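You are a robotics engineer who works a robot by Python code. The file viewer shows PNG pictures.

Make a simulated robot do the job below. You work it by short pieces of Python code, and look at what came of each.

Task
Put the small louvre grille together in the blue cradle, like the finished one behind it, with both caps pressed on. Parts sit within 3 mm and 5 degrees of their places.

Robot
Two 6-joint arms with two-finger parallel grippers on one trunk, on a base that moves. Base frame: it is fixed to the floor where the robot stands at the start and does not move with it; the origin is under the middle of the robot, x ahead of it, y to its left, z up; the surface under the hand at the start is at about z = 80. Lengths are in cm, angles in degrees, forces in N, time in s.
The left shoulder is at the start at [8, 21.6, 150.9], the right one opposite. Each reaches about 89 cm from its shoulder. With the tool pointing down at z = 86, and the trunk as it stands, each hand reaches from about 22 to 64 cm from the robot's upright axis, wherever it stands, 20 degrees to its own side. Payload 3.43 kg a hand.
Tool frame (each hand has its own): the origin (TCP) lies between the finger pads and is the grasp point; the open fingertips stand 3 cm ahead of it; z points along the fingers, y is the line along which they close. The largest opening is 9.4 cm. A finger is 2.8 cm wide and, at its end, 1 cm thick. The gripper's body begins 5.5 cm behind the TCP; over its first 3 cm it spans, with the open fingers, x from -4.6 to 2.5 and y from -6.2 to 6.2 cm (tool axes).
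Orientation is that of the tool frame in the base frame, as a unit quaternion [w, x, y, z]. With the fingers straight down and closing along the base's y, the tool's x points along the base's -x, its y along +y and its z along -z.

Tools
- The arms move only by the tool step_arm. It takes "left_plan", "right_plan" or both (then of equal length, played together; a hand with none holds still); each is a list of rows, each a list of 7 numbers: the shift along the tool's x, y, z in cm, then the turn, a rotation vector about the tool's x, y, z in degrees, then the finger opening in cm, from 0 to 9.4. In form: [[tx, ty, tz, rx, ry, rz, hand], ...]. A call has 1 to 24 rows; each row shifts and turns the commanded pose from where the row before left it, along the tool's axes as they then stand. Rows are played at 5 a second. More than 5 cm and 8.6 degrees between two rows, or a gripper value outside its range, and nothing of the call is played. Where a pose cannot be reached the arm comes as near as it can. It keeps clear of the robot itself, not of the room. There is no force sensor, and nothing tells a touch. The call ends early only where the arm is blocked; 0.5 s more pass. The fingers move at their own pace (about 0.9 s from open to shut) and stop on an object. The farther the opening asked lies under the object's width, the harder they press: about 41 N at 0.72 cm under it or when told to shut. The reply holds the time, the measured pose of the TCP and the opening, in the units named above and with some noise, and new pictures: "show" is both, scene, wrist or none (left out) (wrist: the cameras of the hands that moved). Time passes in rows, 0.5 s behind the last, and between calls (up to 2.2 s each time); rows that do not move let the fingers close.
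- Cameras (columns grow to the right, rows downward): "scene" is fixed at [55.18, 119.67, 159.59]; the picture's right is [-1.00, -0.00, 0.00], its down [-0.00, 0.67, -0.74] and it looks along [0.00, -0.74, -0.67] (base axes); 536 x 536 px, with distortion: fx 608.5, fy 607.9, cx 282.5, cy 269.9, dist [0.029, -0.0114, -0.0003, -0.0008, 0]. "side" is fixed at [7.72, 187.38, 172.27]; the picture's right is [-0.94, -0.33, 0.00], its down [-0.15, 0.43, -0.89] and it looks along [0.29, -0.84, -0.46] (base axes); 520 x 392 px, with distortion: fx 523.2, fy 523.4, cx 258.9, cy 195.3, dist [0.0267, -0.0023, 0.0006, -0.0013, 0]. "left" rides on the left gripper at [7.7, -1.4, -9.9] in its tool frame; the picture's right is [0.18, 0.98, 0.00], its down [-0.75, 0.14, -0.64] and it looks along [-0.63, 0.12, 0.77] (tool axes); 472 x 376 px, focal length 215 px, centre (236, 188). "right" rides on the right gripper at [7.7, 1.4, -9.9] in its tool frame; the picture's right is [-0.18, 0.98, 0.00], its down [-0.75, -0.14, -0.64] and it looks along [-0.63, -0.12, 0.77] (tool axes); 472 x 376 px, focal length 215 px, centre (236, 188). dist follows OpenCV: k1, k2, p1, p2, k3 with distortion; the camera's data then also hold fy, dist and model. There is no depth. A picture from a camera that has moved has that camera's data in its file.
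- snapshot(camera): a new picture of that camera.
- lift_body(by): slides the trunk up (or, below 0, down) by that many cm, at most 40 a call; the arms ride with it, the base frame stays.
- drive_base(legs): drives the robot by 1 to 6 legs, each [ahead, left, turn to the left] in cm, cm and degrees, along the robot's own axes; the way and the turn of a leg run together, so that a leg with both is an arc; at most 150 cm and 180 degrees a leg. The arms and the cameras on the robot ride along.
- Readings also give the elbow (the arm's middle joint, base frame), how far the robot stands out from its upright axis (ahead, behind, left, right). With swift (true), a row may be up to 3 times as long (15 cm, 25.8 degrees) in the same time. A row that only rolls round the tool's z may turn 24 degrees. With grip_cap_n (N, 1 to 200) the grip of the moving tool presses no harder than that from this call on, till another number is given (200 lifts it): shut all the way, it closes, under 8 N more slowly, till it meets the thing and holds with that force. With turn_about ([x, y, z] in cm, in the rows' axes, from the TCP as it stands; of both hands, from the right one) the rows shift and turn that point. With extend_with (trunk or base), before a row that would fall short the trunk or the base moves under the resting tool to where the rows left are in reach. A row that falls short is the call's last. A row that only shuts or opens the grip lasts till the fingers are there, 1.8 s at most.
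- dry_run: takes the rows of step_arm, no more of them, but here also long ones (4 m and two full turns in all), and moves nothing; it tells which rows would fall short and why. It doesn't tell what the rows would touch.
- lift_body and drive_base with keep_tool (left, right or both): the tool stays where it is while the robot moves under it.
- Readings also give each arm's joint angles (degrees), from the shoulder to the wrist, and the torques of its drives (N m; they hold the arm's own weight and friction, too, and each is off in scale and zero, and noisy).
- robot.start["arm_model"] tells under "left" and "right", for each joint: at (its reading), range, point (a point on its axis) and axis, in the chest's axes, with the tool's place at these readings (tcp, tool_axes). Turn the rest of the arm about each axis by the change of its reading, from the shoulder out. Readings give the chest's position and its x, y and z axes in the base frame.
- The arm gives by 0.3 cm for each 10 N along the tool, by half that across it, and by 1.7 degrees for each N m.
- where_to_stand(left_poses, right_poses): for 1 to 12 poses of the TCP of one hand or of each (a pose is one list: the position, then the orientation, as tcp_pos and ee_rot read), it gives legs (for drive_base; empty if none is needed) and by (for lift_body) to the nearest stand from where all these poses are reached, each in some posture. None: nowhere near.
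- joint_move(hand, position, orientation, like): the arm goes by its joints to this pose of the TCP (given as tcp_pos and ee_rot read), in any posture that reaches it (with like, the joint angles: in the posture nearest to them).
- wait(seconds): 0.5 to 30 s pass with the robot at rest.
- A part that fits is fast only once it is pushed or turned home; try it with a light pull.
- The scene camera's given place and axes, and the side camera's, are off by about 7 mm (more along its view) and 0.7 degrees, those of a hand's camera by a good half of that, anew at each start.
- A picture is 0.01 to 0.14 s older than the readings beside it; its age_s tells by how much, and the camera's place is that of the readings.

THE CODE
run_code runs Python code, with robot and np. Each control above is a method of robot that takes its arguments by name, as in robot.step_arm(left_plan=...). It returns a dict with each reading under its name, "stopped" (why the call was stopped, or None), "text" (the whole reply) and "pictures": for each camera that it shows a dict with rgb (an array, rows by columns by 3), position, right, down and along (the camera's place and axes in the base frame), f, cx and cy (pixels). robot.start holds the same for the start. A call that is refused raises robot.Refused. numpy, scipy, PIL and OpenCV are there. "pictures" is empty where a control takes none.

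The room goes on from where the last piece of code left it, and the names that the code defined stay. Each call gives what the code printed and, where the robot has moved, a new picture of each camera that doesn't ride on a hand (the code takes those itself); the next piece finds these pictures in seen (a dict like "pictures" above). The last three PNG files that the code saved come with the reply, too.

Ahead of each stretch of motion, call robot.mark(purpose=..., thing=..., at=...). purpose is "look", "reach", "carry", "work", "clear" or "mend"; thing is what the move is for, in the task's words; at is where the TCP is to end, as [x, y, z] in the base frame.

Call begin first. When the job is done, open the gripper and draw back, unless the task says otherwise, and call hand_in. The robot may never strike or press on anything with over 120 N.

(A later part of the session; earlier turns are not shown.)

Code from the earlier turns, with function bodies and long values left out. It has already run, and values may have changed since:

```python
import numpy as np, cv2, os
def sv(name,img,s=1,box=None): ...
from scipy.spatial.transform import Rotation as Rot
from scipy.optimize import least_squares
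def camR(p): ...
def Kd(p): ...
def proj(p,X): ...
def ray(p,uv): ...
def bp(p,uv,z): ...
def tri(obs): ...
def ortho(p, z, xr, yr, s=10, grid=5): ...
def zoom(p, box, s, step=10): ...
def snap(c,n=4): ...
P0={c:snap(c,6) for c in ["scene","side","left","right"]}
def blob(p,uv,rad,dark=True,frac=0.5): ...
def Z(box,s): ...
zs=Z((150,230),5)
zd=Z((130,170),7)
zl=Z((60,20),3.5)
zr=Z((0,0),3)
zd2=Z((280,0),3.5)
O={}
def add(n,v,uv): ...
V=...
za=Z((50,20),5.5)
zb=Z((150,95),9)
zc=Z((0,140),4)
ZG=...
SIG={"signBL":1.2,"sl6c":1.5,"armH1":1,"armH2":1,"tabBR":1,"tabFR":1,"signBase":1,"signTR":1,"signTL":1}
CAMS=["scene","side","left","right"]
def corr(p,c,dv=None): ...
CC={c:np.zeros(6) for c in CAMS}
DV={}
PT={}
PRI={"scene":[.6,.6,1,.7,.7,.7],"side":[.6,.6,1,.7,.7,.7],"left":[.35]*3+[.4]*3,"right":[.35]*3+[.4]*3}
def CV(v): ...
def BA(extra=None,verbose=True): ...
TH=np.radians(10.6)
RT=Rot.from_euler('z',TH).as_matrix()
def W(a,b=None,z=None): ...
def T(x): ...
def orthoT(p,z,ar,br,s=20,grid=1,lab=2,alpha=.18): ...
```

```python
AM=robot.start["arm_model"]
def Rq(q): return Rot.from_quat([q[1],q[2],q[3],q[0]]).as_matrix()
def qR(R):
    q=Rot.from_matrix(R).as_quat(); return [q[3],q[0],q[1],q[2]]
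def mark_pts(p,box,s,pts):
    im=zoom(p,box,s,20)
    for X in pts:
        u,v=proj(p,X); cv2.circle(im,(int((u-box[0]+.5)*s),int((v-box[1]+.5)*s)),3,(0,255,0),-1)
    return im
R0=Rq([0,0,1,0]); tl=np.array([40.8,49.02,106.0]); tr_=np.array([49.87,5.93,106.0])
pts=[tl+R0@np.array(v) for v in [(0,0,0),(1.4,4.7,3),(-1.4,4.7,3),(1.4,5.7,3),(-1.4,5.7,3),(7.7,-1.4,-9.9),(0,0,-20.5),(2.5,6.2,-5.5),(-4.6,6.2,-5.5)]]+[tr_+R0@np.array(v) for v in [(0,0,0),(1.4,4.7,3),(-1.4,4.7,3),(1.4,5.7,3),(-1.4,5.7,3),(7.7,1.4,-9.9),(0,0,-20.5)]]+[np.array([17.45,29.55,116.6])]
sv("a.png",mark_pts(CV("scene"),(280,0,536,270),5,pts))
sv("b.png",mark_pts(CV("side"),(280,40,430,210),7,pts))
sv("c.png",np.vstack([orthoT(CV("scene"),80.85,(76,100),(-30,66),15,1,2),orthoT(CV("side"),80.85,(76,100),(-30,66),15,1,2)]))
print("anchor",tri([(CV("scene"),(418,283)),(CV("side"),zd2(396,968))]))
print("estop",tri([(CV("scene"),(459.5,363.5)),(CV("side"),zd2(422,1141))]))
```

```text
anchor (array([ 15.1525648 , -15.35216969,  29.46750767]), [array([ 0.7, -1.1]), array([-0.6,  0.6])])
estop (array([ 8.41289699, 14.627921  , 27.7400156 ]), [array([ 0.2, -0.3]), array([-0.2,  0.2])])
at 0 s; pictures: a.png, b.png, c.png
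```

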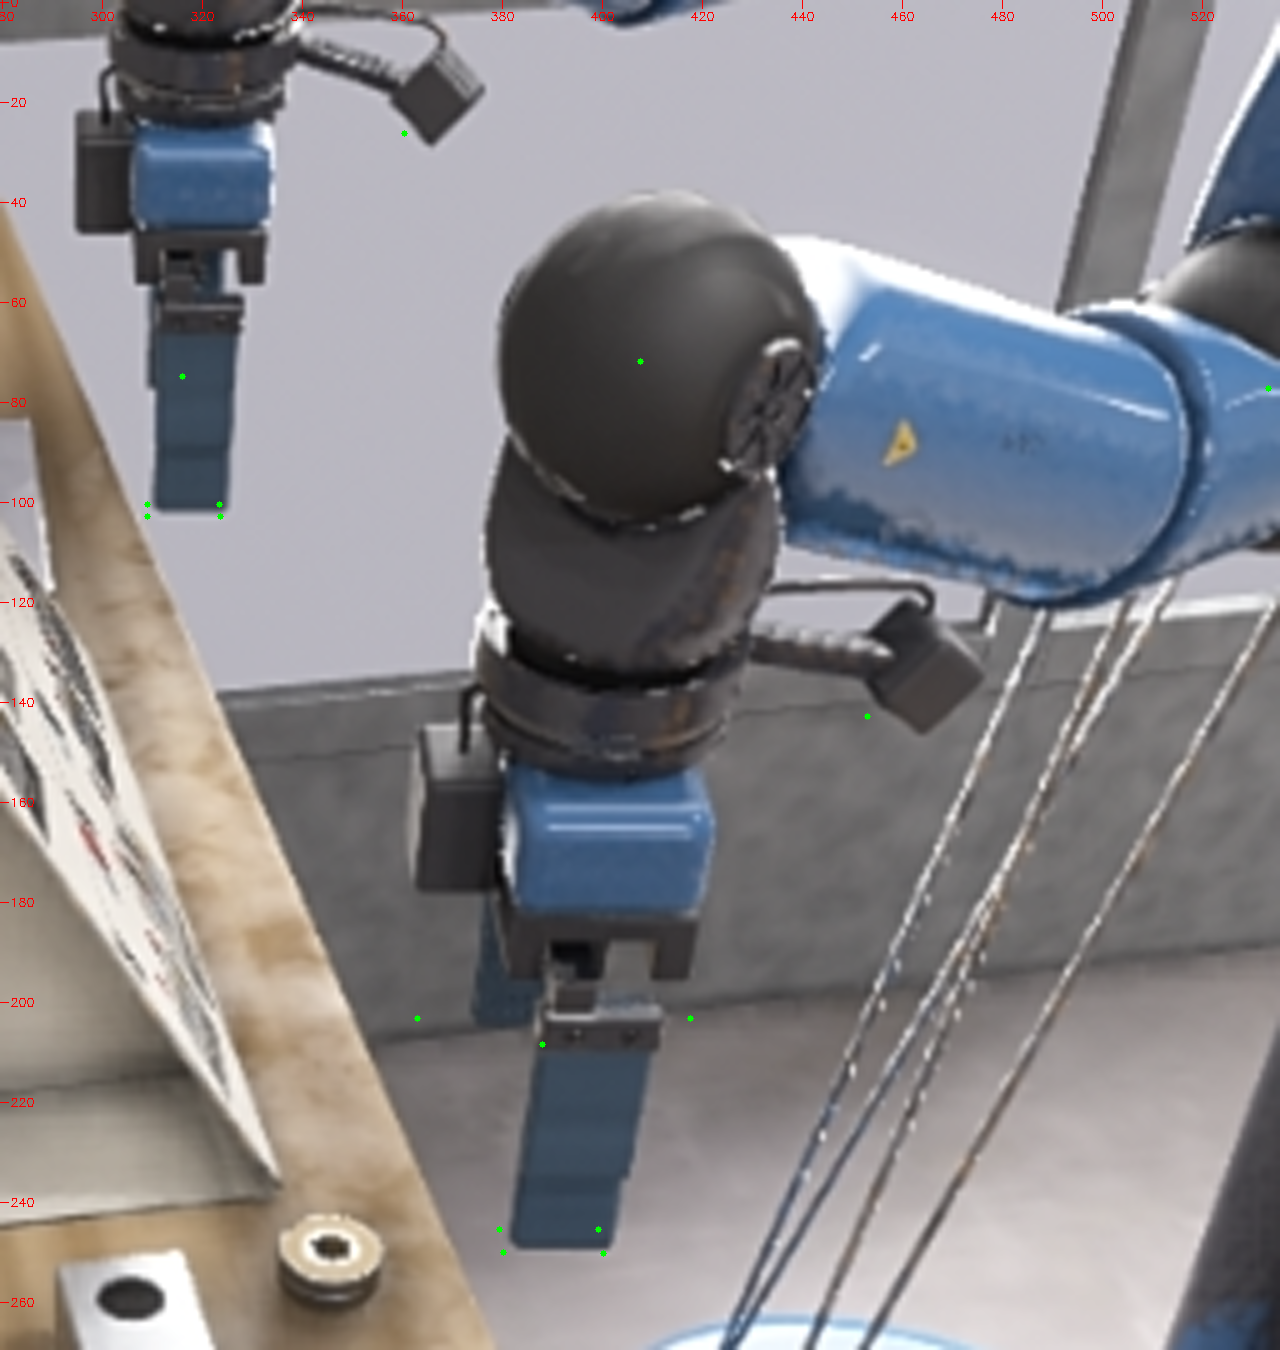

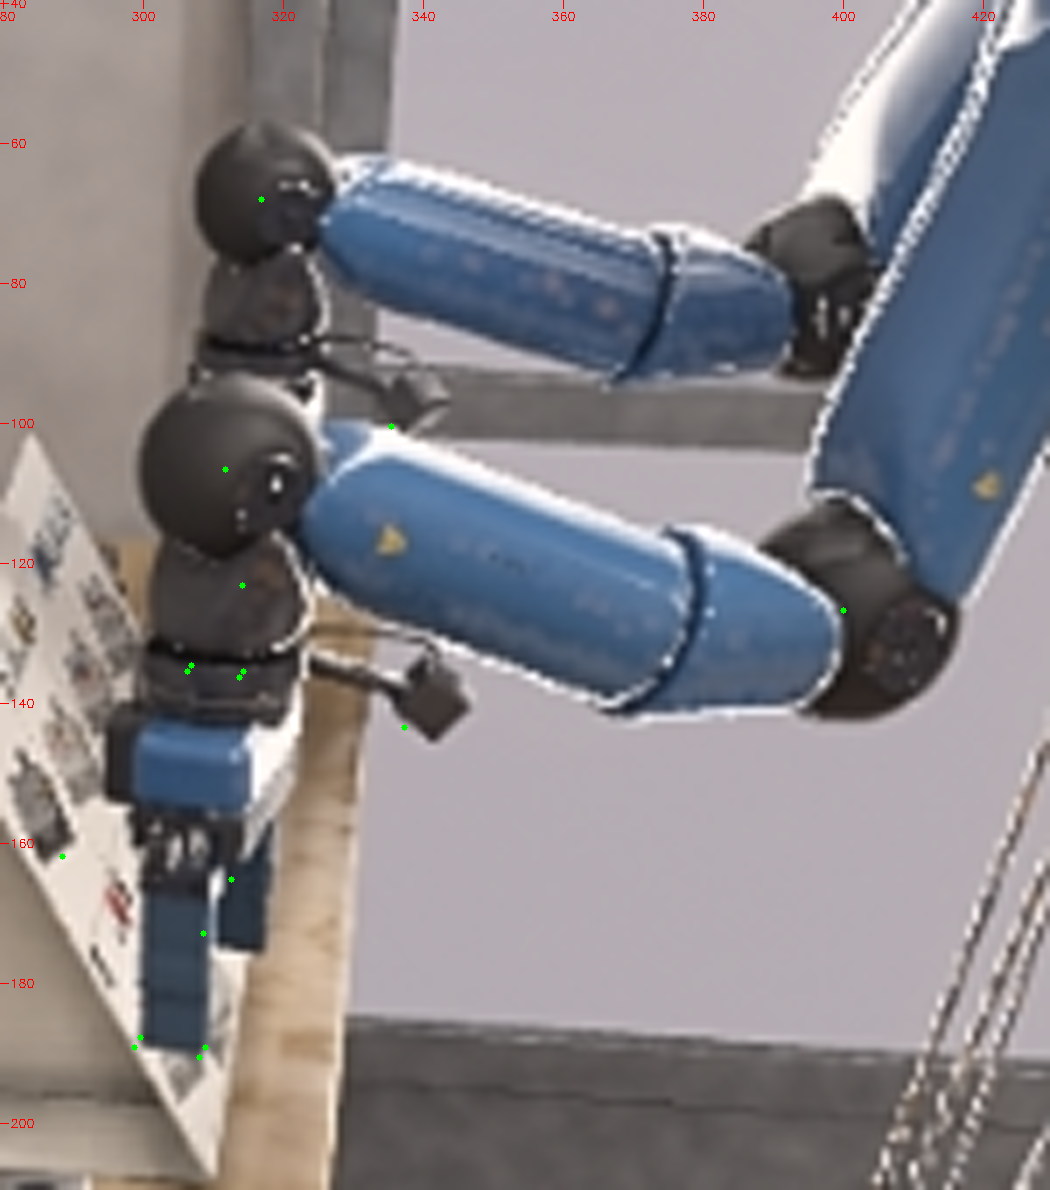

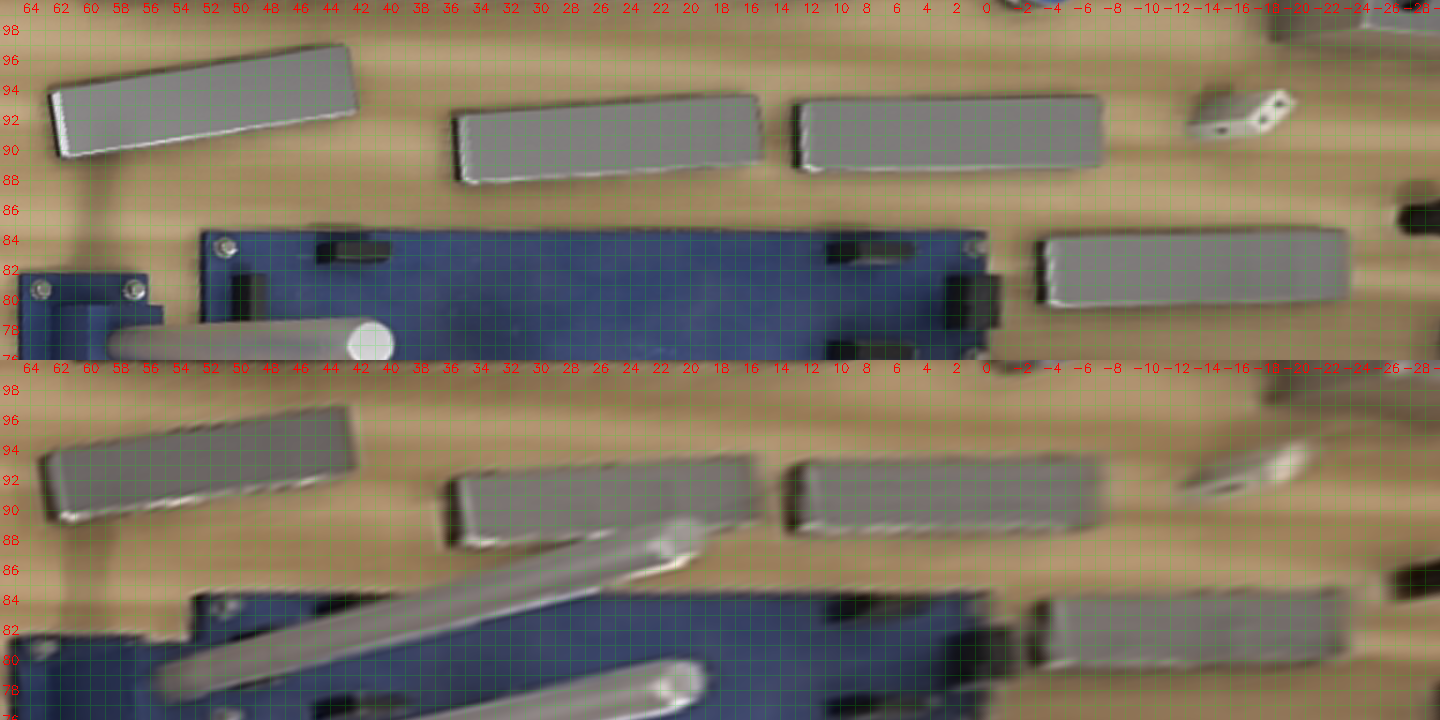

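```python
z1=Z((280,0),5); z2=Z((280,40),7)
FIX=[("scene",z1(560,1248),tl+R0@np.array([0,5.6,3]),(0.6,1.5)),("scene",z1(191,511),tr_+R0@np.array([0,5.6,3]),(.6,1.2)),
     ("side",z2(176,1049),tl+R0@np.array([0,5.6,3]),(.5,1)),("side",z2(229,466),tl+R0@np.array([0,0,-20.5]),(.7,.7)),("side",z2(265,193),tr_+R0@np.array([0,0,-20.5]),(.7,.7)),("scene",z1(660,355),tl+R0@np.array([0,0,-20.5]),(1.5,1.5))]
def extra(cc,dv,X):
    r=[]
    for v,uv,Xw,sg in FIX: r+=list((proj(corr(V[v],cc[V[v]["cam"]],dv.get(v)),Xw)-uv)/np.array(sg))
    r.append((np.linalg.norm(X["tH1"]-X["tH2"])-np.linalg.norm(X["hL"]-X["hR"]))/.05)
    r.append((np.linalg.norm(X["s1"]-X["s6"])-30)/.1)
    return np.array(r)
ZG["bolt"].append("fb1")
BA(extra,False)
for v,uv,Xw,sg in FIX: print(v,(proj(CV(v),Xw)-uv).round(1))
for n in ["hL","hR","s1","s6","cb1","cb2","cb3","cb4","pTop1","pTop2","tH1","tH2","cap1c","fcap","fb1","signTL","signTR","signBL","tabFR"]: print(n,T(PT[n]).round(2))
S=CV("scene"); Sd=CV("side"); R_=CV("R0")
print("gusset1 foot",T(bp(S,za(1058,1112),80.4)).round(1),"gusset2 foot",T(bp(S,za(990,752),80.4)).round(1),"base rr",T(bp(S,za(946,657),80.4)).round(1))
print("cap2",T(bp(R_,zr(218,577),81.4)).round(1))
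print("wf plate",[T(bp(S,za(*q),80.5)).round(1) for q in [(702,616),(1030,586),(995,315)]])
print("wf top",T(tri([(S,za(712,490)),(Sd,zb(948,420))])[0]).round(1),"motor",T(tri([(S,za(575,405)),(Sd,zb(872,357))])[0]).round(1))
sv("a.png",np.vstack([orthoT(R_,80.85,(46,64),(-56,-24),25,1,2),orthoT(S,80.85,(46,64),(-56,-24),25,1,2)]))
sv("b.png",orthoT(S,84.0,(80,108),(-72,-12),22,1,2))
sv("c.png",zoom(Sd,(95,125,185,275),8))
```

```text
scene [-0.07  0.39  0.69 -0.46 -0.48 -0.25] +- [0.25 0.23 0.33 0.13 0.15 0.18]
side [-0.16  0.17 -0.04 -0.14 -0.23  0.05] +- [0.36 0.33 0.53 0.12 0.13 0.18]
left [-0.1   0.45  0.2  -0.29 -0.02  0.01] +- [0.24 0.22 0.14 0.27 0.23 0.16]
right [ 0.03 -0.19  0.05  0.28  0.19  0.05] +- [0.32 0.28 0.28 0.34 0.34 0.32]
L0 [ 0.02 -0.    0.    0.   -0.01 -0.  ]
R0 [-0.01  0.   -0.01  0.01  0.01  0.  ]
cost 11.17664315463815
scene [ 0.3 -0.3]
scene [-0.1  0.1]
side [-0.5  0.1]
side [ 0.3 -0. ]
side [0.2 0.5]
scene [-1.6 -0.1]
hL [57.87 66.42 83.92]
hR [57.76 25.36 83.93]
s1 [57.86 60.96 83.93]
s6 [57.74 30.96 83.93]
cb1 [76.28 51.1  80.97]
cb2 [83.67 51.03 80.98]
cb3 [83.75  1.23 80.98]
cb4 [76.33  1.11 80.98]
pTop1 [ 76.96  60.21 103.2 ]
pTop2 [ 69.77  60.26 103.2 ]
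tH1 [ 99.6  -21.92  84.21]
tH2 [ 95.6  -62.78  84.2 ]
cap1c [ 86.58 -43.85  81.53]
fcap [104.01  13.56 102.34]
fb1 [101.44   9.35  80.97]
signTL [ 64.6   15.57 106.2 ]
signTR [ 64.17 -27.   106.2 ]
signBL [49.53 16.   80.44]
tabFR [ 43.79 -83.49  80.33]
gusset1 foot [67.6  7.7 80.4] gusset2 foot [ 67.3 -17.6  80.4] base rr [ 68.4 -25.8  80.4]
cap2 [ 58.  -43.1  81.4]
wf plate [array([ 79. , -31.1,  80.5]), array([ 64. , -31.2,  80.5]), array([ 62.4, -59.2,  80.5])]
wf top [ 77.9 -34.4  84.9] motor [ 84.  -47.5  83. ]
at 0 s; pictures: a.png, b.png, c.png
```

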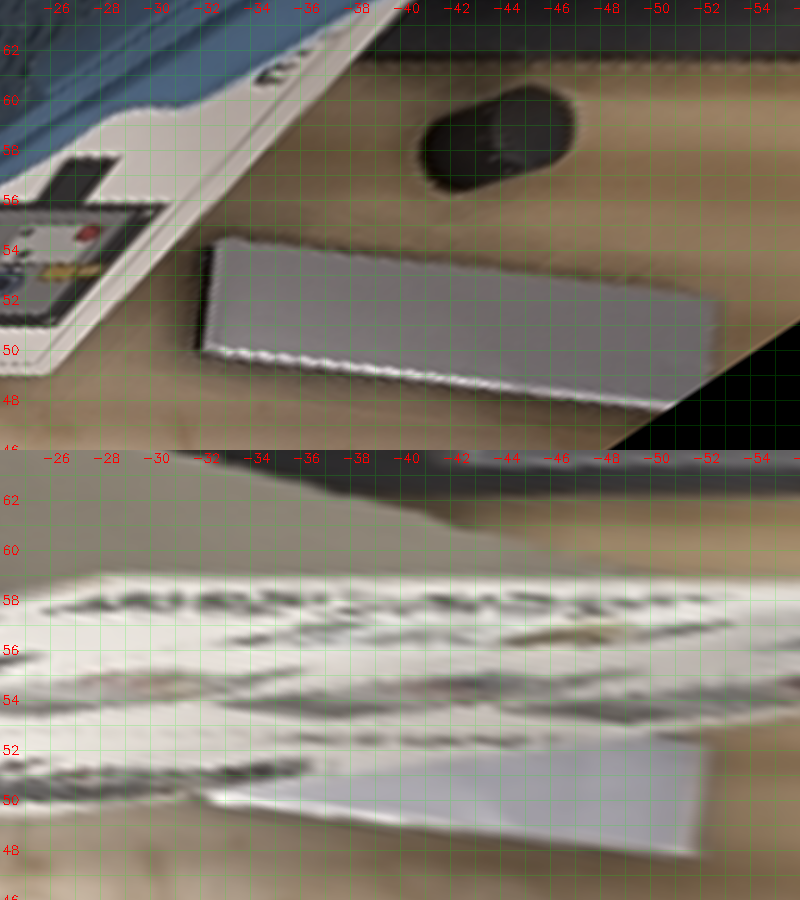

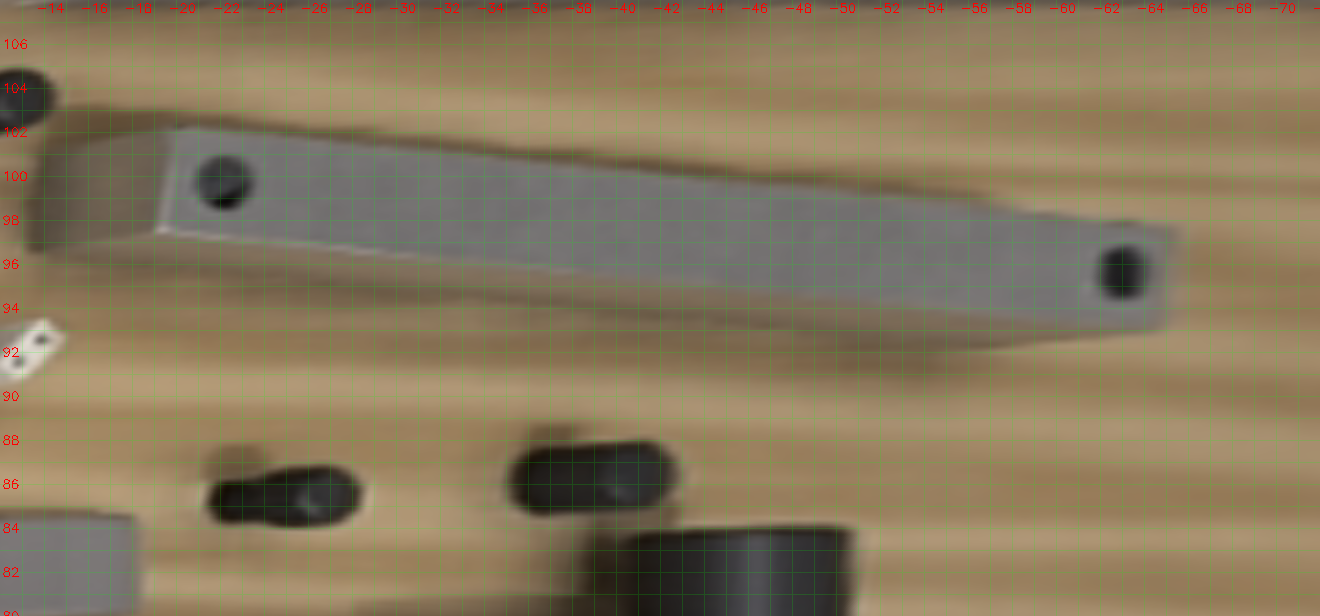

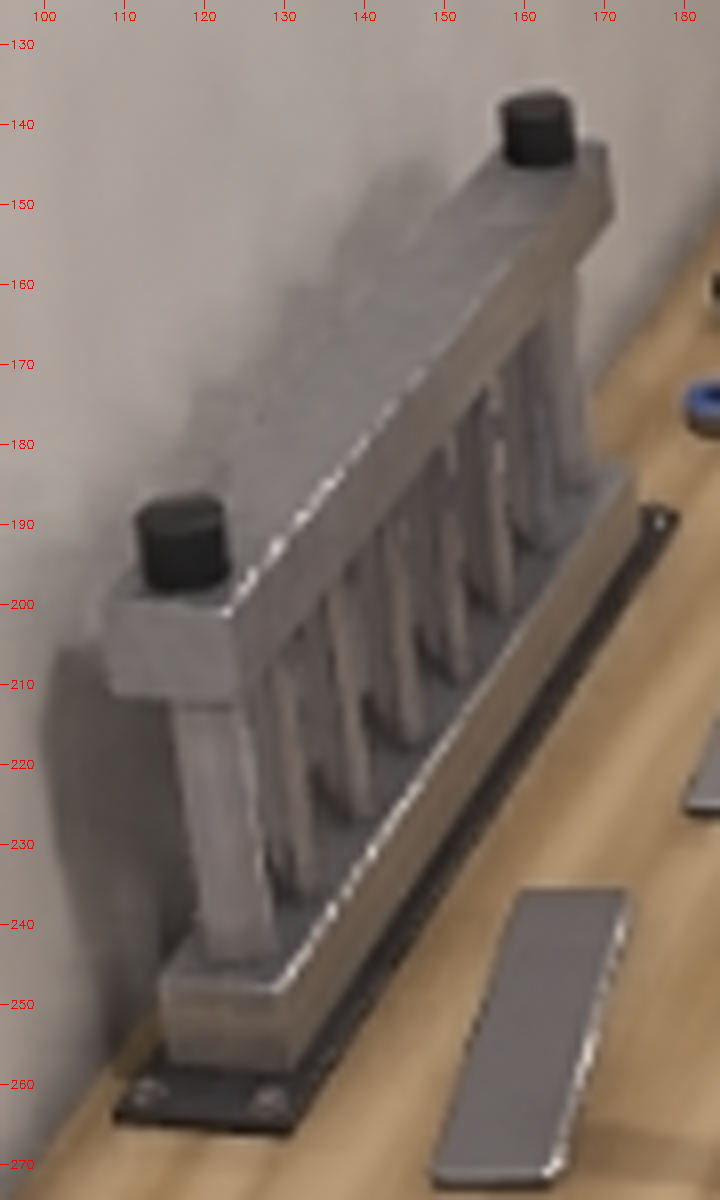

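```python
z3=Z((95,125),8)
c0,e=tri([(S,zc(151,1221)),(Sd,z3(279,990))]); print("bottom rail top corner",T(c0).round(2),e)
def height_at(p,uv,xy):
    v=ray(p,uv); t=((np.array(xy[:2])-p["position"][:2])@v[:2])/(v[:2]@v[:2]); X=p["position"]+t*v
    return round(X[2],2),np.round(np.linalg.norm(X[:2]-xy[:2]),2)
for n,q in [("rail bottom",(290,1072)),("top rail bottom",(238,704)),("top rail top",(227,610))]: print(n,height_at(Sd,z3(*q),c0))
cp=c0+W(2.4,-2.45,0)
for n,q in [("cap top",(180,507)),("cap base",(185,578))]: print(n,height_at(Sd,z3(*q),cp))
# loose bottom rail height
c1=bp(S,zs(1015,1233),83.92); print(T(c1), height_at(S,zs(1006,1301),c1))
# holder top
print("holder",T(tri([(S,zs(711,1057)),(Sd,zd(765,675))])[0]))

L1,L2=36.43,31.98
LIM=np.array([[-107,107],[-66,124],[2,147],[-164,164],[-115,115],[-172,172]])
Mt=np.array([[0,0,1],[0,1,0],[-1,0,0.]])
def Rz(d): return Rot.from_euler('z',d,degrees=True).as_matrix()
def Ry(d): return Rot.from_euler('y',d,degrees=True).as_matrix()
def Rx(d): return Rot.from_euler('x',d,degrees=True).as_matrix()
def ik(hand,st,p,R,prev=None):
    # all in the table frame; st=(a,b,heading,chest z)
    s=1 if hand=="left" else -1
    Rb=Rz(st[2]); Sh=np.array([st[0],st[1],st[3]])+Rb@np.array([7.97,21.56*s,.03])
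    w=p-20.5*R[:,2]; d=Rb.T@(w-Sh); h=np.degrees(np.arctan2(d[1],d[0])); r=np.hypot(d[0],d[1]); D=np.linalg.norm(d)
    if D>=L1+L2-.01: return None
    a=np.degrees(np.arctan2(r,-d[2])); al=np.degrees(np.arccos(np.clip((L1*L1+D*D-L2*L2)/(2*L1*D),-1,1))); be=np.degrees(np.arccos(np.clip((L2*L2+D*D-L1*L1)/(2*L2*D),-1,1)))
    f1=a-al; f2=a+be; q1=f1-5.83; q3=f2+6.63-q1
    F=Rb@Rz(h)@Ry(-(q1+q3-90))
    N=F.T@R@Mt.T
    b=np.degrees(np.arccos(np.clip(N[0,0],-1,1))); e1=np.degrees(np.arctan2(N[1,0],-N[2,0])); e3=np.degrees(np.arctan2(N[0,1],N[0,2]))
    wrap=lambda x:(x+180)%360-180
    sols=[np.array([h*s,q1,q3,-s*e1,-b,-s*e3]),np.array([h*s,q1,q3,wrap(-s*e1+180),b,wrap(-s*e3+180)])]
    q=sols[0] if prev is None else min(sols,key=lambda q:np.abs(q-prev).sum())
    el=Sh+Rb@Rz(h)@np.array([L1*np.sin(np.radians(f1)),0,-L1*np.cos(np.radians(f1))])
    return dict(q=q,sh=Sh,el=el,w=w,fx=F[:,0],D=D,marg=np.min(np.r_[q-LIM[:,0],LIM[:,1]-q]))
st0=(0,0,-10.6,150.75)
print(ik("left",st0,T(tl),RT.T@R0)); print(ik("right",st0,T(tr_),RT.T@R0))
```

```text
bottom rail top corner [101.61  56.97  84.59] [array([ 0., -0.]), array([-0.,  0.])]
rail bottom (np.float64(80.86), np.float64(0.01))
top rail bottom (np.float64(97.02), np.float64(0.05))
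top rail top (np.float64(100.9), np.float64(0.02))
cap top (np.float64(103.66), np.float64(0.01))
cap base (np.float64(100.77), np.float64(0.17))
[60.29773632 68.70123843 83.92      ] (np.float64(80.27), np.float64(0.03))
holder [67.11414736 62.90427603 85.59178889]
{'q': array([  39.91012532,   14.09329414,  100.70121864,   -0.        ,
       -114.79451278,  -39.91012532]), 'sh': array([ 11.79998585,  19.72599386, 150.78      ]), 'el': array([ 22.62473865,  25.80307745, 116.53034771]), 'w': array([ 49.12105745,  40.67827571, 126.5       ]), 'fx': array([0.79160135, 0.44440992, 0.41936514]), 'D': np.float64(49.207508573387464), 'marg': np.float64(0.20548721965094785)}
{'q': array([ -33.26831631,   25.38668121,   83.65834036,    0.        ,
       -109.04502157,   33.26831631]), 'sh': array([  3.86800361, -22.65817839, 150.78      ]), 'el': array([ 21.29028304, -15.3815985 , 119.62457568]), 'w': array([ 50.10981737,  -3.34484723, 126.5       ]), 'fx': array([0.87224221, 0.36430021, 0.32631102]), 'D': np.float64(55.685083280893096), 'marg': np.float64(5.954978425881393)}
at 0 s; pictures: none, as the robot has not moved
```

```python
sv("a.png",np.hstack([ortho(S,26,(-40,45),(-45,45),7),ortho(Sd,26,(-40,45),(-45,45),7)]))
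sv("b.png",zoom(Sd,(70,270,520,392),3,20))
sv("c.png",zoom(S,(380,0,536,536),2.5,20))
```

```text
at 0 s; pictures: a.png, b.png, c.png
```

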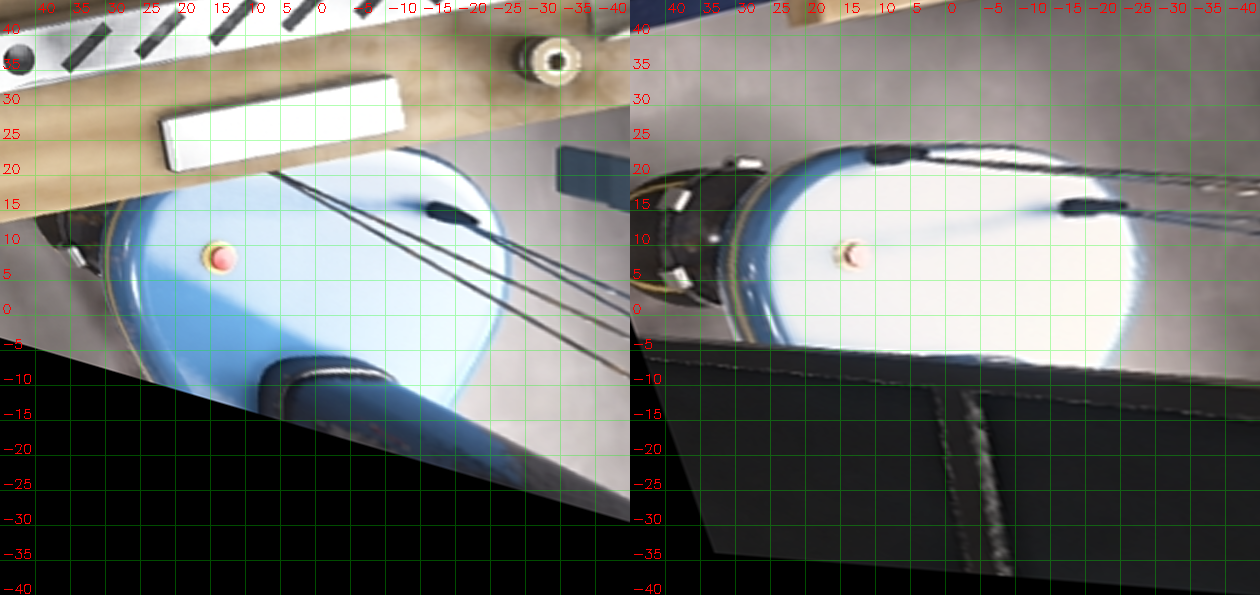

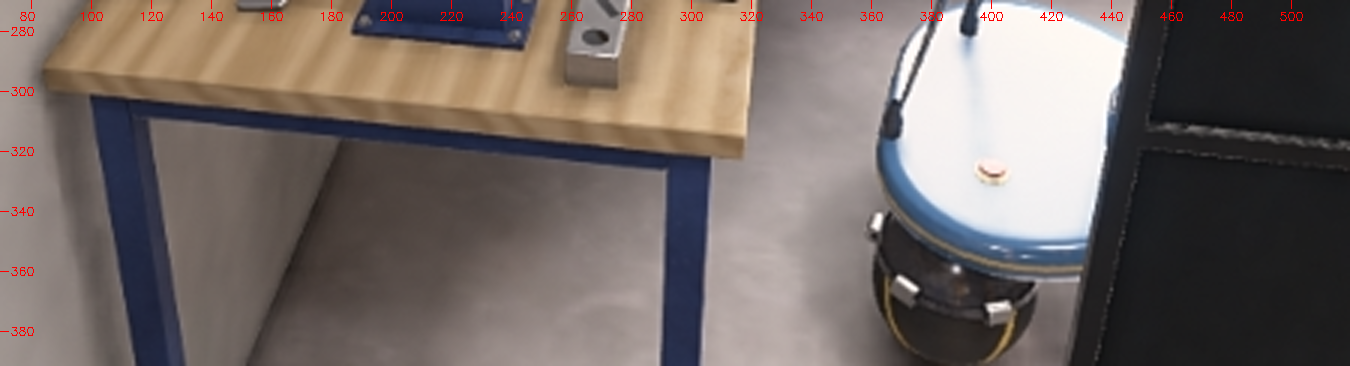

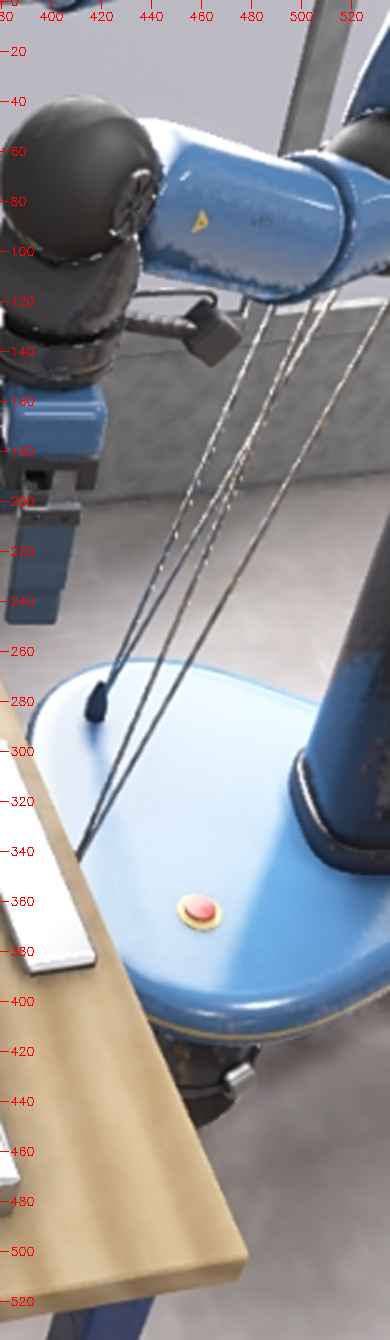

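```python
from scipy.spatial import cKDTree
ZT=80.15
def H(R,p):
    M=np.eye(4);M[:3,:3]=R;M[:3,3]=p;return M
def boxpts(lo,hi,M=None,st=.7):
    g=[np.linspace(l,h,max(2,int(np.ceil((h-l)/st))+1)) for l,h in zip(lo,hi)]
    X=np.stack(np.meshgrid(*g,indexing='ij'),-1).reshape(-1,3)
    m=np.zeros(len(X),bool)
    for i in range(3): m|=(X[:,i]==g[i][0])|(X[:,i]==g[i][-1])
    X=X[m]
    return X if M is None else X@M[:3,:3].T+M[:3,3]
def cylpts(a,b,r,z0,z1):
    t=np.linspace(0,2*np.pi,16,endpoint=False)
    return np.array([[a+r*np.cos(k),b+r*np.sin(k),z] for k in t for z in np.linspace(z0,z1,int((z1-z0)/.7)+2)]+[[a,b,z1]])
def slatM(a,b,ang):   # flat; e = heading ang
    e=Rz(ang)[:,0]; n=np.array([0,0,1.]); return H(np.c_[e,np.cross(n,e),n],[a,b,ZT+.4])
CR=np.array([80.0,26.12]); ZP=80.7; SLH=35.
def slotM(i,dz=0):
    h=Rz(SLH)[:,0]; e=np.array([0,0,-1.]); n=-h
    return H(np.c_[e,np.cross(n,e),n],[CR[0],CR[1]+15-6*(i-1),ZP+10+dz])
SL={1:(47.6,43.7,-90),2:(93.5,52.45,-90+8.6),3:(91.0,25.5,-90+3.3),4:(91.3,2.6,-90+1.0),5:(82.4,-13.7,-90+1.3),6:(51.1,-42.2,-90-6.8)}
def slatpts(M): return boxpts((-10,-2.3,-.4),(10,2.3,.4),M)
OB={}
OB["sign"]=np.array([[49.5+15.1*t,b,80.4+25.9*t] for t in np.linspace(0,1,44) for b in np.linspace(-27,16,62)]+[[ (1-t)*(50+17.6*u)+t*60.5,b,80.4+18.8*t] for b in(7.7,-17.6) for u in np.linspace(0,1,25) for t in np.linspace(0,1,28)])
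OB["holder"]=np.vstack([boxpts((67,57.5,80),(79.8,63,85.6)),boxpts((65,56,80),(82,64.5,81.1))])
OB["post1"]=cylpts(76.96,60.2,1.2,85,103.3); OB["post2"]=cylpts(69.77,60.26,1.2,85,103.3)
OB["model"]=np.vstack([boxpts((101.5,11,80),(106.5,57,101)),cylpts(104,54.5,1.7,101,103.8),cylpts(104,13.5,1.7,101,103.8)])
OB["wall"]=boxpts((110.5,-85,80),(111,80,130),st=2)
OB["feeder"]=np.vstack([boxpts((62,-60,80),(79,-31,81)),boxpts((64,-56,80),(78,-34,85.5)),boxpts((68,-55,85),(77,-37,89.5)),boxpts((78,-50.5,80),(84.3,-44.5,86))])
OB["small"]=np.vstack([cylpts(a,b,r,80,z) for a,b,r,z in [(48.9,21.2,2,81.7),(67.2,32.4,2,81.7),(69.5,45.9,2,81.7),(101.6,-2.8,2,81.7),(85.7,-29.3,1.5,83.4),(104.1,-15,1.5,83.4),(91.5,-16,2,83),(70.5,-11,2,83)]])
OB["cap1"]=cylpts(86.6,-43.85,1.7,80,83); OB["cap2"]=cylpts(58,-43.1,1.7,80,83)
OB["toprail"]=boxpts((-2.4,-23,0),(2.4,23,3.9),H(Rz(-5.6),[97.6,-42.35,ZT]))
OB["stops"]=np.vstack([boxpts((CR[0]+da-.6,CR[1]+db-1.8,80),(CR[0]+da+.6,CR[1]+db+1.8,82.4)) for da in(-3.25,3.25) for db in(-17,17)]+[boxpts((CR[0]-1.8,CR[1]+db-.6,80),(CR[0]+1.8,CR[1]+db+.6,82.4)) for db in(-23.8,23.8)])
OB["rail"]=boxpts((CR[0]-2.4,CR[1]-23,ZP),(CR[0]+2.4,CR[1]+23,ZP+3.8))
OB["rail0"]=boxpts((55.4,22.9,80),(60.2,68.9,84))
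for i in range(1,7): OB["in%d"%i]=slatpts(slotM(i)); OB["flat%d"%i]=slatpts(slatM(*SL[i]))
OB["postL"]=cylpts(CR[0],CR[1]+20.53,1.2,84,103.4); OB["postR"]=cylpts(CR[0],CR[1]-20.53,1.2,84,103.4)
TREE={k:cKDTree(v) for k,v in OB.items()}
BASEOB=["sign","holder","model","wall","feeder","small","stops"]
def hand_spheres(hand,op):
    s=-1 if hand=="left" else 1
    l=[(0,0,z,4.0,"wr") for z in(-20.5,-18,-15.5)]+[(9.1,1.7*s,-11.6,1.9,"cam"),(6.5,1.2*s,-13,1.2,"cam")]
    l+=[(x,y,z,1.5,"body") for x in(-1.2,1.2) for y in(-5,-2.5,0,2.5,5) for z in(-6.7,-9,-11.3)]+[(-3.4,y,z,1.4,"box") for y in(-1.5,1.5) for z in(-9.5,-12)]
    l+=[(x,sy*(op/2+.6+(.4 if z<0 else 0)),z,.65+(.4 if z<0 else 0),"fing") for x in(-.8,.8) for sy in(-1,1) for z in(2.3,1,-.5,-2,-3.5,-5)]
    return np.array([a[:3] for a in l]),np.array([a[3] for a in l]),[a[4] for a in l]
def clear(hand,k,M,obs,op=6,fing=False,held=None):
    c,r,nm=hand_spheres(hand,op); c=c@M[:3,:3].T+M[:3,3]
    if not fing:
        m=np.array([n!="fing" for n in nm]); c,r,nm=c[m],r[m],[n for n in nm if n!="fing"]
    t=np.linspace(0,1,9)[:,None]
    if k is not None:
        c=np.vstack([c,k["w"]-k["fx"]*28*t,k["el"]+(k["sh"]-k["el"])*t]); r=np.r_[r,[4.5]*9,[5.2]*9]; nm=nm+["fore"]*9+["upper"]*9
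    if held is not None:
        c=np.vstack([c,held@M[:3,:3].T+M[:3,3]]); r=np.r_[r,np.zeros(len(held))]; nm=nm+["held"]*len(held)
    d=np.where((c[:,0]>43.5-r)&np.array([n not in("fing","held") for n in nm]),c[:,2]-ZT-r,99); i=d.argmin(); best=(d[i],"table",nm[i])
    for o in obs:
        d=TREE[o].query(c)[0]-r; i=d.argmin()
        if d[i]<best[0]: best=(d[i],o,nm[i])
    return (round(float(best[0]),1),)+best[1:]
def graspG(th,g,gap=.1):
    t=np.radians(th); z=np.array([np.sin(t),0,-np.cos(t)]); x=np.array([-np.cos(t),0,-np.sin(t)])
    C=np.array([-g,0,-.4+gap]); return H(np.c_[x,np.cross(z,x),z],C-1.4*x-3*z)
def ev(hand,st,M,obs,**kw):
    k=ik(hand,st,M[:3,3],M[:3,:3])
    if k is None: return None
    return dict(q=k["q"].round(0),D=round(k["D"],1),marg=round(k["marg"]),cl=clear(hand,k,M,obs,**kw),el=k["el"].round(0))
def down(a,b,z,cam):  # tool down, camera side toward heading cam
    x=Rz(cam)[:,0]; z_=np.array([0,0,-1.]); return H(np.c_[x,np.cross(z_,x),z_],[a,b,z])
G=graspG(45,6.5)
def opsA():
    b=BASEOB+["post1","post2"]; L=[]
    L.append(("railplace",down(*CR,84.7,-90),b))
    ins=[]
    for j,s in enumerate([3,4,2,1]):
        L.append(("pick%d"%s,slatM(*SL[s])@G,b+["rail"]+ins[:]))
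        L.append(("ins%d"%(j+1),slotM(j+1)@G,b+["rail"]+ins[:]))
        ins.append("in%d"%(j+1))
    return L
res=[]
for hd in(0,-15,-30,-45):
  for a in(20,24):
    for b in range(22,44,4):
      for z in(124,128,132,136):
        st=(a,b,hd,z); E=[ev("left",st,M,o) for n,M,o in opsA()]
        if any(e is None for e in E): continue
        res.append((min(e["cl"][0] for e in E),min(e["marg"] for e in E),max(e["D"] for e in E),st))
for r in sorted([r for r in res if r[1]>5],reverse=True)[:25]: print(r)
```

```text
at 0 s; pictures: none, as the robot has not moved
```

```python
print(len(res))
for st in [(24,34,-30,130),(24,30,-15,126)]:
    print(st)
    for n,M,o in opsA(): print(" ",n,ev("left",st,M,o))
```

```text
68
(24, 34, -30, 130)
  railplace {'q': array([  -0.,   16.,   96.,   -0., -113.,  120.]), 'D': np.float64(50.9), 'marg': 2, 'cl': (9.7, 'table', 'fore'), 'el': array([54., 42., 96.])}
  pick3 {'q': array([ 29.,  20.,  77.,  45., -92., -81.]), 'D': np.float64(57.8), 'marg': 23, 'cl': (2.5, 'rail', 'body'), 'el': array([58., 48., 97.])}
  ins1 {'q': array([  -6.,    1.,  132.,  -45., -108., -133.]), 'D': np.float64(34.4), 'marg': 7, 'cl': (8.5, 'table', 'upper'), 'el': array([45., 46., 94.])}
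  pick4 {'q': array([  4.,  33.,  56.,  42., -71., -71.]), 'D': np.float64(63.5), 'marg': 44, 'cl': (3.1, 'table', 'cam'), 'el': array([ 62.,  39., 102.])}
  ins2 {'q': array([ -14.,    6.,  126.,  -48., -112., -128.]), 'D': np.float64(37.8), 'marg': 3, 'cl': (6.8, 'sign', 'fore'), 'el': array([47., 43., 94.])}
  pick2 {'q': array([  58.,   34.,   56.,   43., -103., -104.]), 'D': np.float64(63.6), 'marg': 12, 'cl': (-2.8, 'post2', 'fore'), 'el': array([ 62.,  60., 102.])}
  ins3 {'q': array([ -21.,   12.,  117.,  -51., -114., -123.]), 'D': np.float64(41.8), 'marg': 1, 'cl': (2.3, 'sign', 'fore'), 'el': array([49., 40., 95.])}
  pick1 {'q': array([ 101.,  -28.,  127.,   21., -141., -149.]), 'D': np.float64(36.9), 'marg': -26, 'cl': (3.1, 'table', 'cam'), 'el': array([37., 36., 96.])}
  ins4 {'q': array([ -26.,   19.,  108.,  -51., -115., -117.]), 'D': np.float64(46.2), 'marg': 0, 'cl': (-0.9, 'sign', 'fore'), 'el': array([50., 36., 97.])}
(24, 30, -15, 126)
  railplace {'q': array([ -13.,   24.,   92.,   -0., -116.,  118.]), 'D': np.float64(52.6), 'marg': -1, 'cl': (8.2, 'table', 'fore'), 'el': array([53., 40., 94.])}
  pick3 {'q': array([ 14.,  28.,  72.,  45., -94., -80.]), 'D': np.float64(59.5), 'marg': 21, 'cl': (2.5, 'rail', 'body'), 'el': array([58., 48., 96.])}
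  ins1 {'q': array([ -17.,   10.,  129.,  -44., -111., -140.]), 'D': np.float64(36.0), 'marg': 4, 'cl': (5.7, 'table', 'upper'), 'el': array([46., 43., 91.])}
  pick4 {'q': array([ -9.,  42.,  48.,  42., -72., -72.]), 'D': np.float64(65.2), 'marg': 43, 'cl': (3.1, 'table', 'cam'), 'el': array([ 62.,  38., 102.])}
  ins2 {'q': array([ -25.,   15.,  123.,  -48., -113., -135.]), 'D': np.float64(39.3), 'marg': 2, 'cl': (6.6, 'table', 'upper'), 'el': array([47., 41., 92.])}
  pick2 {'q': array([  41.,   42.,   48.,   44., -102., -102.]), 'D': np.float64(65.2), 'marg': 13, 'cl': (-1.9, 'post2', 'fore'), 'el': array([ 62.,  61., 102.])}
  ins3 {'q': array([ -31.,   20.,  115.,  -50., -115., -129.]), 'D': np.float64(43.2), 'marg': 0, 'cl': (2.0, 'sign', 'fore'), 'el': array([48., 37., 93.])}
  pick1 {'q': array([  74.,  -24.,  132.,   37., -143., -126.]), 'D': np.float64(34.5), 'marg': -28, 'cl': (3.1, 'table', 'cam'), 'el': array([31., 39., 91.])}
  ins4 {'q': array([ -36.,   26.,  105.,  -51., -115., -123.]), 'D': np.float64(47.5), 'marg': 0, 'cl': (-1.3, 'sign', 'fore'), 'el': array([49., 34., 95.])}
at 0 s; pictures: none, as the robot has not moved
```

```python
def flip(s): a,b,an=SL[s]; return slatM(a,b,an+180)
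def opsA():
    b=BASEOB+["post1","post2"]; L=[]
    L.append(("railplace",down(*CR,84.7,-90),b))
    ins=[]
    for j,s in enumerate([3,4,2,1]):
        L.append(("pick%d"%s,(flip(s) if s==1 else slatM(*SL[s]))@G,b+["rail"]+ins[:]))
        L.append(("ins%d"%(j+1),slotM(j+1)@G,b+["rail"]+ins[:]))
        ins.append("in%d"%(j+1))
    return L
def armclear(hand,st,M,obs):
    k=ik(hand,st,M[:3,3],M[:3,:3])
    if k is None or k["D"]>67.3: return -99
    t=np.linspace(0,1,9)[:,None]
    c=np.vstack([k["w"]-k["fx"]*28*t,k["el"]+(k["sh"]-k["el"])*t]); r=np.r_[[4.5]*9,[5.2]*9]
    d=min([np.min(c[:,2]-ZT-r)]+[np.min(TREE[o].query(c)[0]-r) for o in obs if o in("sign","post1","post2","model","feeder") or o[:2] in("in","po")])
    return min(d,k["marg"]/2)
res=[]; LA=opsA()
for hd in(0,-20,-40,-55,-70):
  for a in(24,):
    for b in range(26,56,3):
        zs_=np.arange(122,151,4.)
        A=np.array([[armclear("left",(a,b,hd,z),M,o) for z in zs_] for n,M,o in LA])
        res.append((round(A.max(1).min(),1),round(A.min(0).max(),1),zs_[A.min(0).argmax()],(a,b,hd),dict(zip([l[0] for l in LA],zip(A.max(1).round(1).tolist(),zs_[A.argmax(1)].tolist())))))
for r in sorted(res,key=lambda r:-r[0])[:14]: print(r)
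```

```text
(np.float64(2.1), np.float64(-22.2), np.float64(122.0), (24, 41, -20), {'railplace': (13.0, 146.0), 'pick3': (2.7, 138.0), 'ins1': (12.1, 150.0), 'pick4': (2.2, 122.0), 'ins2': (6.8, 142.0), 'pick2': (2.1, 138.0), 'ins3': (2.9, 134.0), 'pick1': (2.2, 150.0), 'ins4': (2.1, 150.0)})
(np.float64(0.5), np.float64(-19.2), np.float64(126.0), (24, 38, -20), {'railplace': (12.7, 142.0), 'pick3': (3.9, 122.0), 'ins1': (12.1, 146.0), 'pick4': (2.9, 122.0), 'ins2': (6.8, 142.0), 'pick2': (0.5, 130.0), 'ins3': (2.9, 134.0), 'pick1': (2.9, 150.0), 'ins4': (2.1, 150.0)})
(np.float64(-0.7), np.float64(-15.7), np.float64(130.0), (24, 35, -20), {'railplace': (12.4, 150.0), 'pick3': (5.0, 138.0), 'ins1': (12.1, 146.0), 'pick4': (3.6, 130.0), 'ins2': (6.8, 142.0), 'pick2': (-0.7, 122.0), 'ins3': (2.9, 138.0), 'pick1': (2.5, 150.0), 'ins4': (2.1, 150.0)})
(np.float64(-1.0), np.float64(-13.3), np.float64(134.0), (24, 44, -40), {'railplace': (13.1, 150.0), 'pick3': (4.8, 146.0), 'ins1': (12.1, 150.0), 'pick4': (2.2, 134.0), 'ins2': (6.8, 146.0), 'pick2': (0.9, 142.0), 'ins3': (2.9, 138.0), 'pick1': (-1.0, 150.0), 'ins4': (2.1, 150.0)})
(np.float64(-1.2), np.float64(-19.6), np.float64(126.0), (24, 50, -40), {'railplace': (13.5, 146.0), 'pick3': (1.0, 142.0), 'ins1': (11.2, 150.0), 'pick4': (0.7, 126.0), 'ins2': (6.8, 146.0), 'pick2': (2.6, 142.0), 'ins3': (2.9, 138.0), 'pick1': (-1.2, 146.0), 'ins4': (2.1, 150.0)})
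(np.float64(-1.3), np.float64(-16.6), np.float64(130.0), (24, 47, -40), {'railplace': (13.4, 150.0), 'pick3': (2.3, 142.0), 'ins1': (12.1, 150.0), 'pick4': (1.4, 126.0), 'ins2': (6.8, 146.0), 'pick2': (1.5, 142.0), 'ins3': (2.9, 142.0), 'pick1': (-1.3, 150.0), 'ins4': (2.1, 150.0)})
(np.float64(-1.5), np.float64(-13.3), np.float64(134.0), (24, 41, -40), {'railplace': (12.8, 150.0), 'pick3': (5.6, 146.0), 'ins1': (12.1, 150.0), 'pick4': (3.0, 130.0), 'ins2': (6.8, 142.0), 'pick2': (-1.5, 122.0), 'ins3': (2.9, 138.0), 'pick1': (-0.7, 150.0), 'ins4': (2.0, 150.0)})
(np.float64(-1.5), np.float64(-22.2), np.float64(122.0), (24, 53, -40), {'railplace': (13.7, 146.0), 'pick3': (-0.0, 142.0), 'ins1': (10.6, 150.0), 'pick4': (0.1, 122.0), 'ins2': (6.8, 146.0), 'pick2': (3.9, 142.0), 'ins3': (2.9, 138.0), 'pick1': (-1.5, 146.0), 'ins4': (2.1, 146.0)})
(np.float64(-1.9), np.float64(-15.4), np.float64(130.0), (24, 32, -20), {'railplace': (12.0, 150.0), 'pick3': (6.2, 134.0), 'ins1': (12.1, 142.0), 'pick4': (4.2, 122.0), 'ins2': (6.8, 138.0), 'pick2': (-1.9, 122.0), 'ins3': (2.9, 138.0), 'pick1': (2.4, 150.0), 'ins4': (2.0, 150.0)})
(np.float64(-2.5), np.float64(-9.8), np.float64(138.0), (24, 44, -55), {'railplace': (12.6, 146.0), 'pick3': (6.2, 146.0), 'ins1': (12.1, 146.0), 'pick4': (3.3, 138.0), 'ins2': (6.8, 146.0), 'pick2': (-0.3, 142.0), 'ins3': (2.9, 142.0), 'pick1': (-2.5, 146.0), 'ins4': (1.9, 150.0)})
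(np.float64(-2.6), np.float64(-9.5), np.float64(138.0), (24, 38, -40), {'railplace': (12.4, 150.0), 'pick3': (6.4, 146.0), 'ins1': (12.1, 146.0), 'pick4': (3.8, 138.0), 'ins2': (6.8, 142.0), 'pick2': (-2.6, 138.0), 'ins3': (2.9, 138.0), 'pick1': (-0.3, 150.0), 'ins4': (1.9, 150.0)})
(np.float64(-2.6), np.float64(-8.8), np.float64(138.0), (24, 38, -55), {'railplace': (11.7, 146.0), 'pick3': (7.3, 130.0), 'ins1': (12.1, 146.0), 'pick4': (5.0, 142.0), 'ins2': (6.8, 138.0), 'pick2': (-2.6, 138.0), 'ins3': (2.9, 138.0), 'pick1': (-2.1, 146.0), 'ins4': (1.8, 150.0)})
(np.float64(-2.6), np.float64(-9.9), np.float64(138.0), (24, 47, -55), {'railplace': (13.0, 146.0), 'pick3': (5.0, 146.0), 'ins1': (12.1, 150.0), 'pick4': (2.6, 138.0), 'ins2': (6.8, 146.0), 'pick2': (-0.8, 142.0), 'ins3': (2.9, 142.0), 'pick1': (-2.6, 146.0), 'ins4': (2.0, 150.0)})
(np.float64(-2.7), np.float64(-13.5), np.float64(134.0), (24, 50, -55), {'railplace': (13.3, 146.0), 'pick3': (3.8, 146.0), 'ins1': (11.9, 150.0), 'pick4': (1.7, 130.0), 'ins2': (6.8, 146.0), 'pick2': (-0.2, 142.0), 'ins3': (2.9, 142.0), 'pick1': (-2.7, 146.0), 'ins4': (2.1, 150.0)})
at 0 s; pictures: none, as the robot has not moved
```

```python
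G=graspG(45,7.5)
def baseclear(st):
    Rb=Rz(st[2])[:2,:2]; c=np.array(st[:2])
    C=[(c+Rb@np.array(p),r) for p,r in [((11,20),11.5),((11,-20),11.5),((13,8),11.5),((13,-8),11.5),((-21,0),12)]]
    legs=[(46.5,51.5,65.5,70.5),(46.5,51.5,-81,-75.5)]
    d=min(np.hypot(max(l[0]-p[0],0,p[0]-l[1]),max(l[2]-p[1],0,p[1]-l[3]))-r for p,r in C for l in legs)
    cab=min(43.3-(c+Rb@np.array(p))[0] for p in[(13,9),(7,-10)])
    return round(min(d,cab),1)
def opsA():
    b=BASEOB+["post1","post2"]; b2=BASEOB+["post1","postL"]
    return [("railpick",down(57.8,45.9,84.2,90),b),("railplace",down(*CR,84.7,90),b),("pick3",slatM(*SL[3])@G,b),("ins1",slotM(1)@G,b),
      ("pick4",slatM(*SL[4])@G,b+["in1"]),("ins2",slotM(2)@G,b+["in1"]),("post2",down(69.8,60.3,108,90),b),
      ("pick2",slatM(*SL[2])@G,b2+["in1"]),("ins3",slotM(3)@G,b2),("pick1",slatM(*SL[1])@G,b2),("pick1f",flip(1)@G,b2),("ins4",slotM(4)@G,b2)]
res=[]; LA=opsA(); zs_=np.arange(122,151,4.)
for hd in(0,-10,-20,-30,-40,-50):
  for a in(18,21,24):
    for b in range(29,50,3):
        bc=baseclear((a,b,hd))
        if bc<3: continue
        A=np.array([[armclear("left",(a,b,hd,z),M,o) for z in zs_] for n,M,o in LA])
        m=A.max(1); sc=min(np.r_[m[:9],max(m[9],m[10]),m[11]])
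        res.append((round(sc,1),(a,b,hd),bc," ".join("%s:%.1f@%d-%d"%(l[0],m[i],zs_[A[i]>min(m[i]-.5,3)].min(),zs_[A[i]>min(m[i]-.5,3)].max()) for i,l in enumerate(LA))))
for r in sorted(res,key=lambda r:-r[0])[:12]: print(r)
```

```text
(np.float64(-3.4), (18, 32, -20), np.float64(10.0), 'railpick:13.1@134-150 railplace:11.6@130-146 pick3:5.7@122-130 ins1:12.5@130-150 pick4:4.0@122-122 ins2:7.4@130-150 post2:-3.4@150-150 pick2:2.7@122-122 ins3:3.8@130-150 pick1:6.4@146-150 pick1f:3.9@150-150 ins4:3.1@146-150')
(np.float64(-3.6), (18, 29, -40), np.float64(9.6), 'railpick:13.1@134-150 railplace:10.2@134-150 pick3:7.3@122-138 ins1:12.5@126-150 pick4:5.7@122-134 ins2:7.4@130-150 post2:-3.6@150-150 pick2:-0.1@122-122 ins3:3.8@138-150 pick1:-1.5@146-150 pick1f:3.8@150-150 ins4:2.8@146-150')
(np.float64(-3.8), (21, 29, -20), np.float64(7.0), 'railpick:13.1@134-150 railplace:11.4@134-150 pick3:6.5@122-138 ins1:12.5@130-150 pick4:4.4@122-130 ins2:7.4@130-150 post2:-3.8@150-150 pick2:1.6@122-122 ins3:3.8@134-150 pick1:4.3@150-150 pick1f:3.2@150-150 ins4:2.9@146-150')
(np.float64(-3.8), (18, 32, -30), np.float64(9.5), 'railpick:13.1@134-150 railplace:11.4@134-150 pick3:6.5@122-134 ins1:12.5@130-150 pick4:4.4@122-130 ins2:7.4@130-150 post2:-3.8@150-150 pick2:1.7@122-122 ins3:3.8@134-150 pick1:4.4@150-150 pick1f:3.2@150-150 ins4:3.0@146-150')
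(np.float64(-3.9), (24, 29, -10), np.float64(4.9), 'railpick:13.1@134-150 railplace:11.8@130-150 pick3:5.9@122-134 ins1:12.5@130-150 pick4:3.9@122-126 ins2:7.4@130-150 post2:-3.9@150-150 pick2:2.2@122-126 ins3:3.8@134-150 pick1:5.2@150-150 pick1f:3.1@150-150 ins4:3.0@146-150')
(np.float64(-3.9), (18, 32, -40), np.float64(9.6), 'railpick:13.1@134-150 railplace:10.8@134-150 pick3:7.2@122-138 ins1:12.5@130-150 pick4:5.0@122-134 ins2:7.4@130-150 post2:-3.9@150-150 pick2:0.6@122-126 ins3:3.8@134-150 pick1:-0.3@146-150 pick1f:3.1@150-150 ins4:2.8@146-150')
(np.float64(-3.9), (18, 32, -50), np.float64(10.0), 'railpick:13.1@134-150 railplace:10.1@134-150 pick3:7.3@122-138 ins1:12.5@130-150 pick4:5.8@122-138 ins2:7.4@130-150 post2:-3.9@150-150 pick2:-0.6@122-122 ins3:3.8@138-150 pick1:-8.3@138-150 pick1f:3.6@150-150 ins4:2.8@146-150')
(np.float64(-4.0), (21, 32, -20), np.float64(7.0), 'railpick:13.1@134-150 railplace:11.9@130-150 pick3:5.7@122-138 ins1:12.5@130-150 pick4:3.8@122-126 ins2:7.4@130-150 post2:-4.0@150-150 pick2:2.4@122-126 ins3:3.8@134-150 pick1:5.4@150-150 pick1f:3.1@150-150 ins4:3.0@146-150')
(np.float64(-4.0), (18, 35, -30), np.float64(9.2), 'railpick:13.1@134-150 railplace:11.9@130-150 pick3:5.6@122-134 ins1:12.5@130-150 pick4:3.8@122-126 ins2:7.4@130-150 post2:-4.0@150-150 pick2:2.4@122-126 ins3:3.8@134-150 pick1:5.5@150-150 pick1f:3.1@150-150 ins4:3.0@146-150')
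(np.float64(-4.0), (21, 29, -50), np.float64(7.0), 'railpick:12.9@134-150 railplace:9.7@134-150 pick3:7.3@126-142 ins1:12.5@134-150 pick4:6.1@122-142 ins2:7.4@130-150 post2:-4.0@150-150 pick2:-2.0@122-126 ins3:3.8@138-150 pick1:-11.8@138-150 pick1f:3.8@150-150 ins4:2.7@146-150')
(np.float64(-4.1), (24, 32, -10), np.float64(4.9), 'railpick:13.1@134-150 railplace:12.1@130-146 pick3:4.8@122-134 ins1:12.5@130-150 pick4:3.3@122-122 ins2:7.4@134-150 post2:-4.1@150-150 pick2:3.0@122-126 ins3:3.8@134-150 pick1:6.6@146-150 pick1f:3.2@150-150 ins4:3.1@146-150')
(np.float64(-4.1), (18, 38, -30), np.float64(6.6), 'railpick:13.1@134-150 railplace:12.2@130-146 pick3:4.4@122-134 ins1:12.5@130-150 pick4:3.1@122-122 ins2:7.4@134-150 post2:-4.1@150-150 pick2:3.3@122-130 ins3:3.8@134-150 pick1:7.0@146-150 pick1f:3.3@150-150 ins4:3.1@146-150')
at 0 s; pictures: none, as the robot has not moved
```

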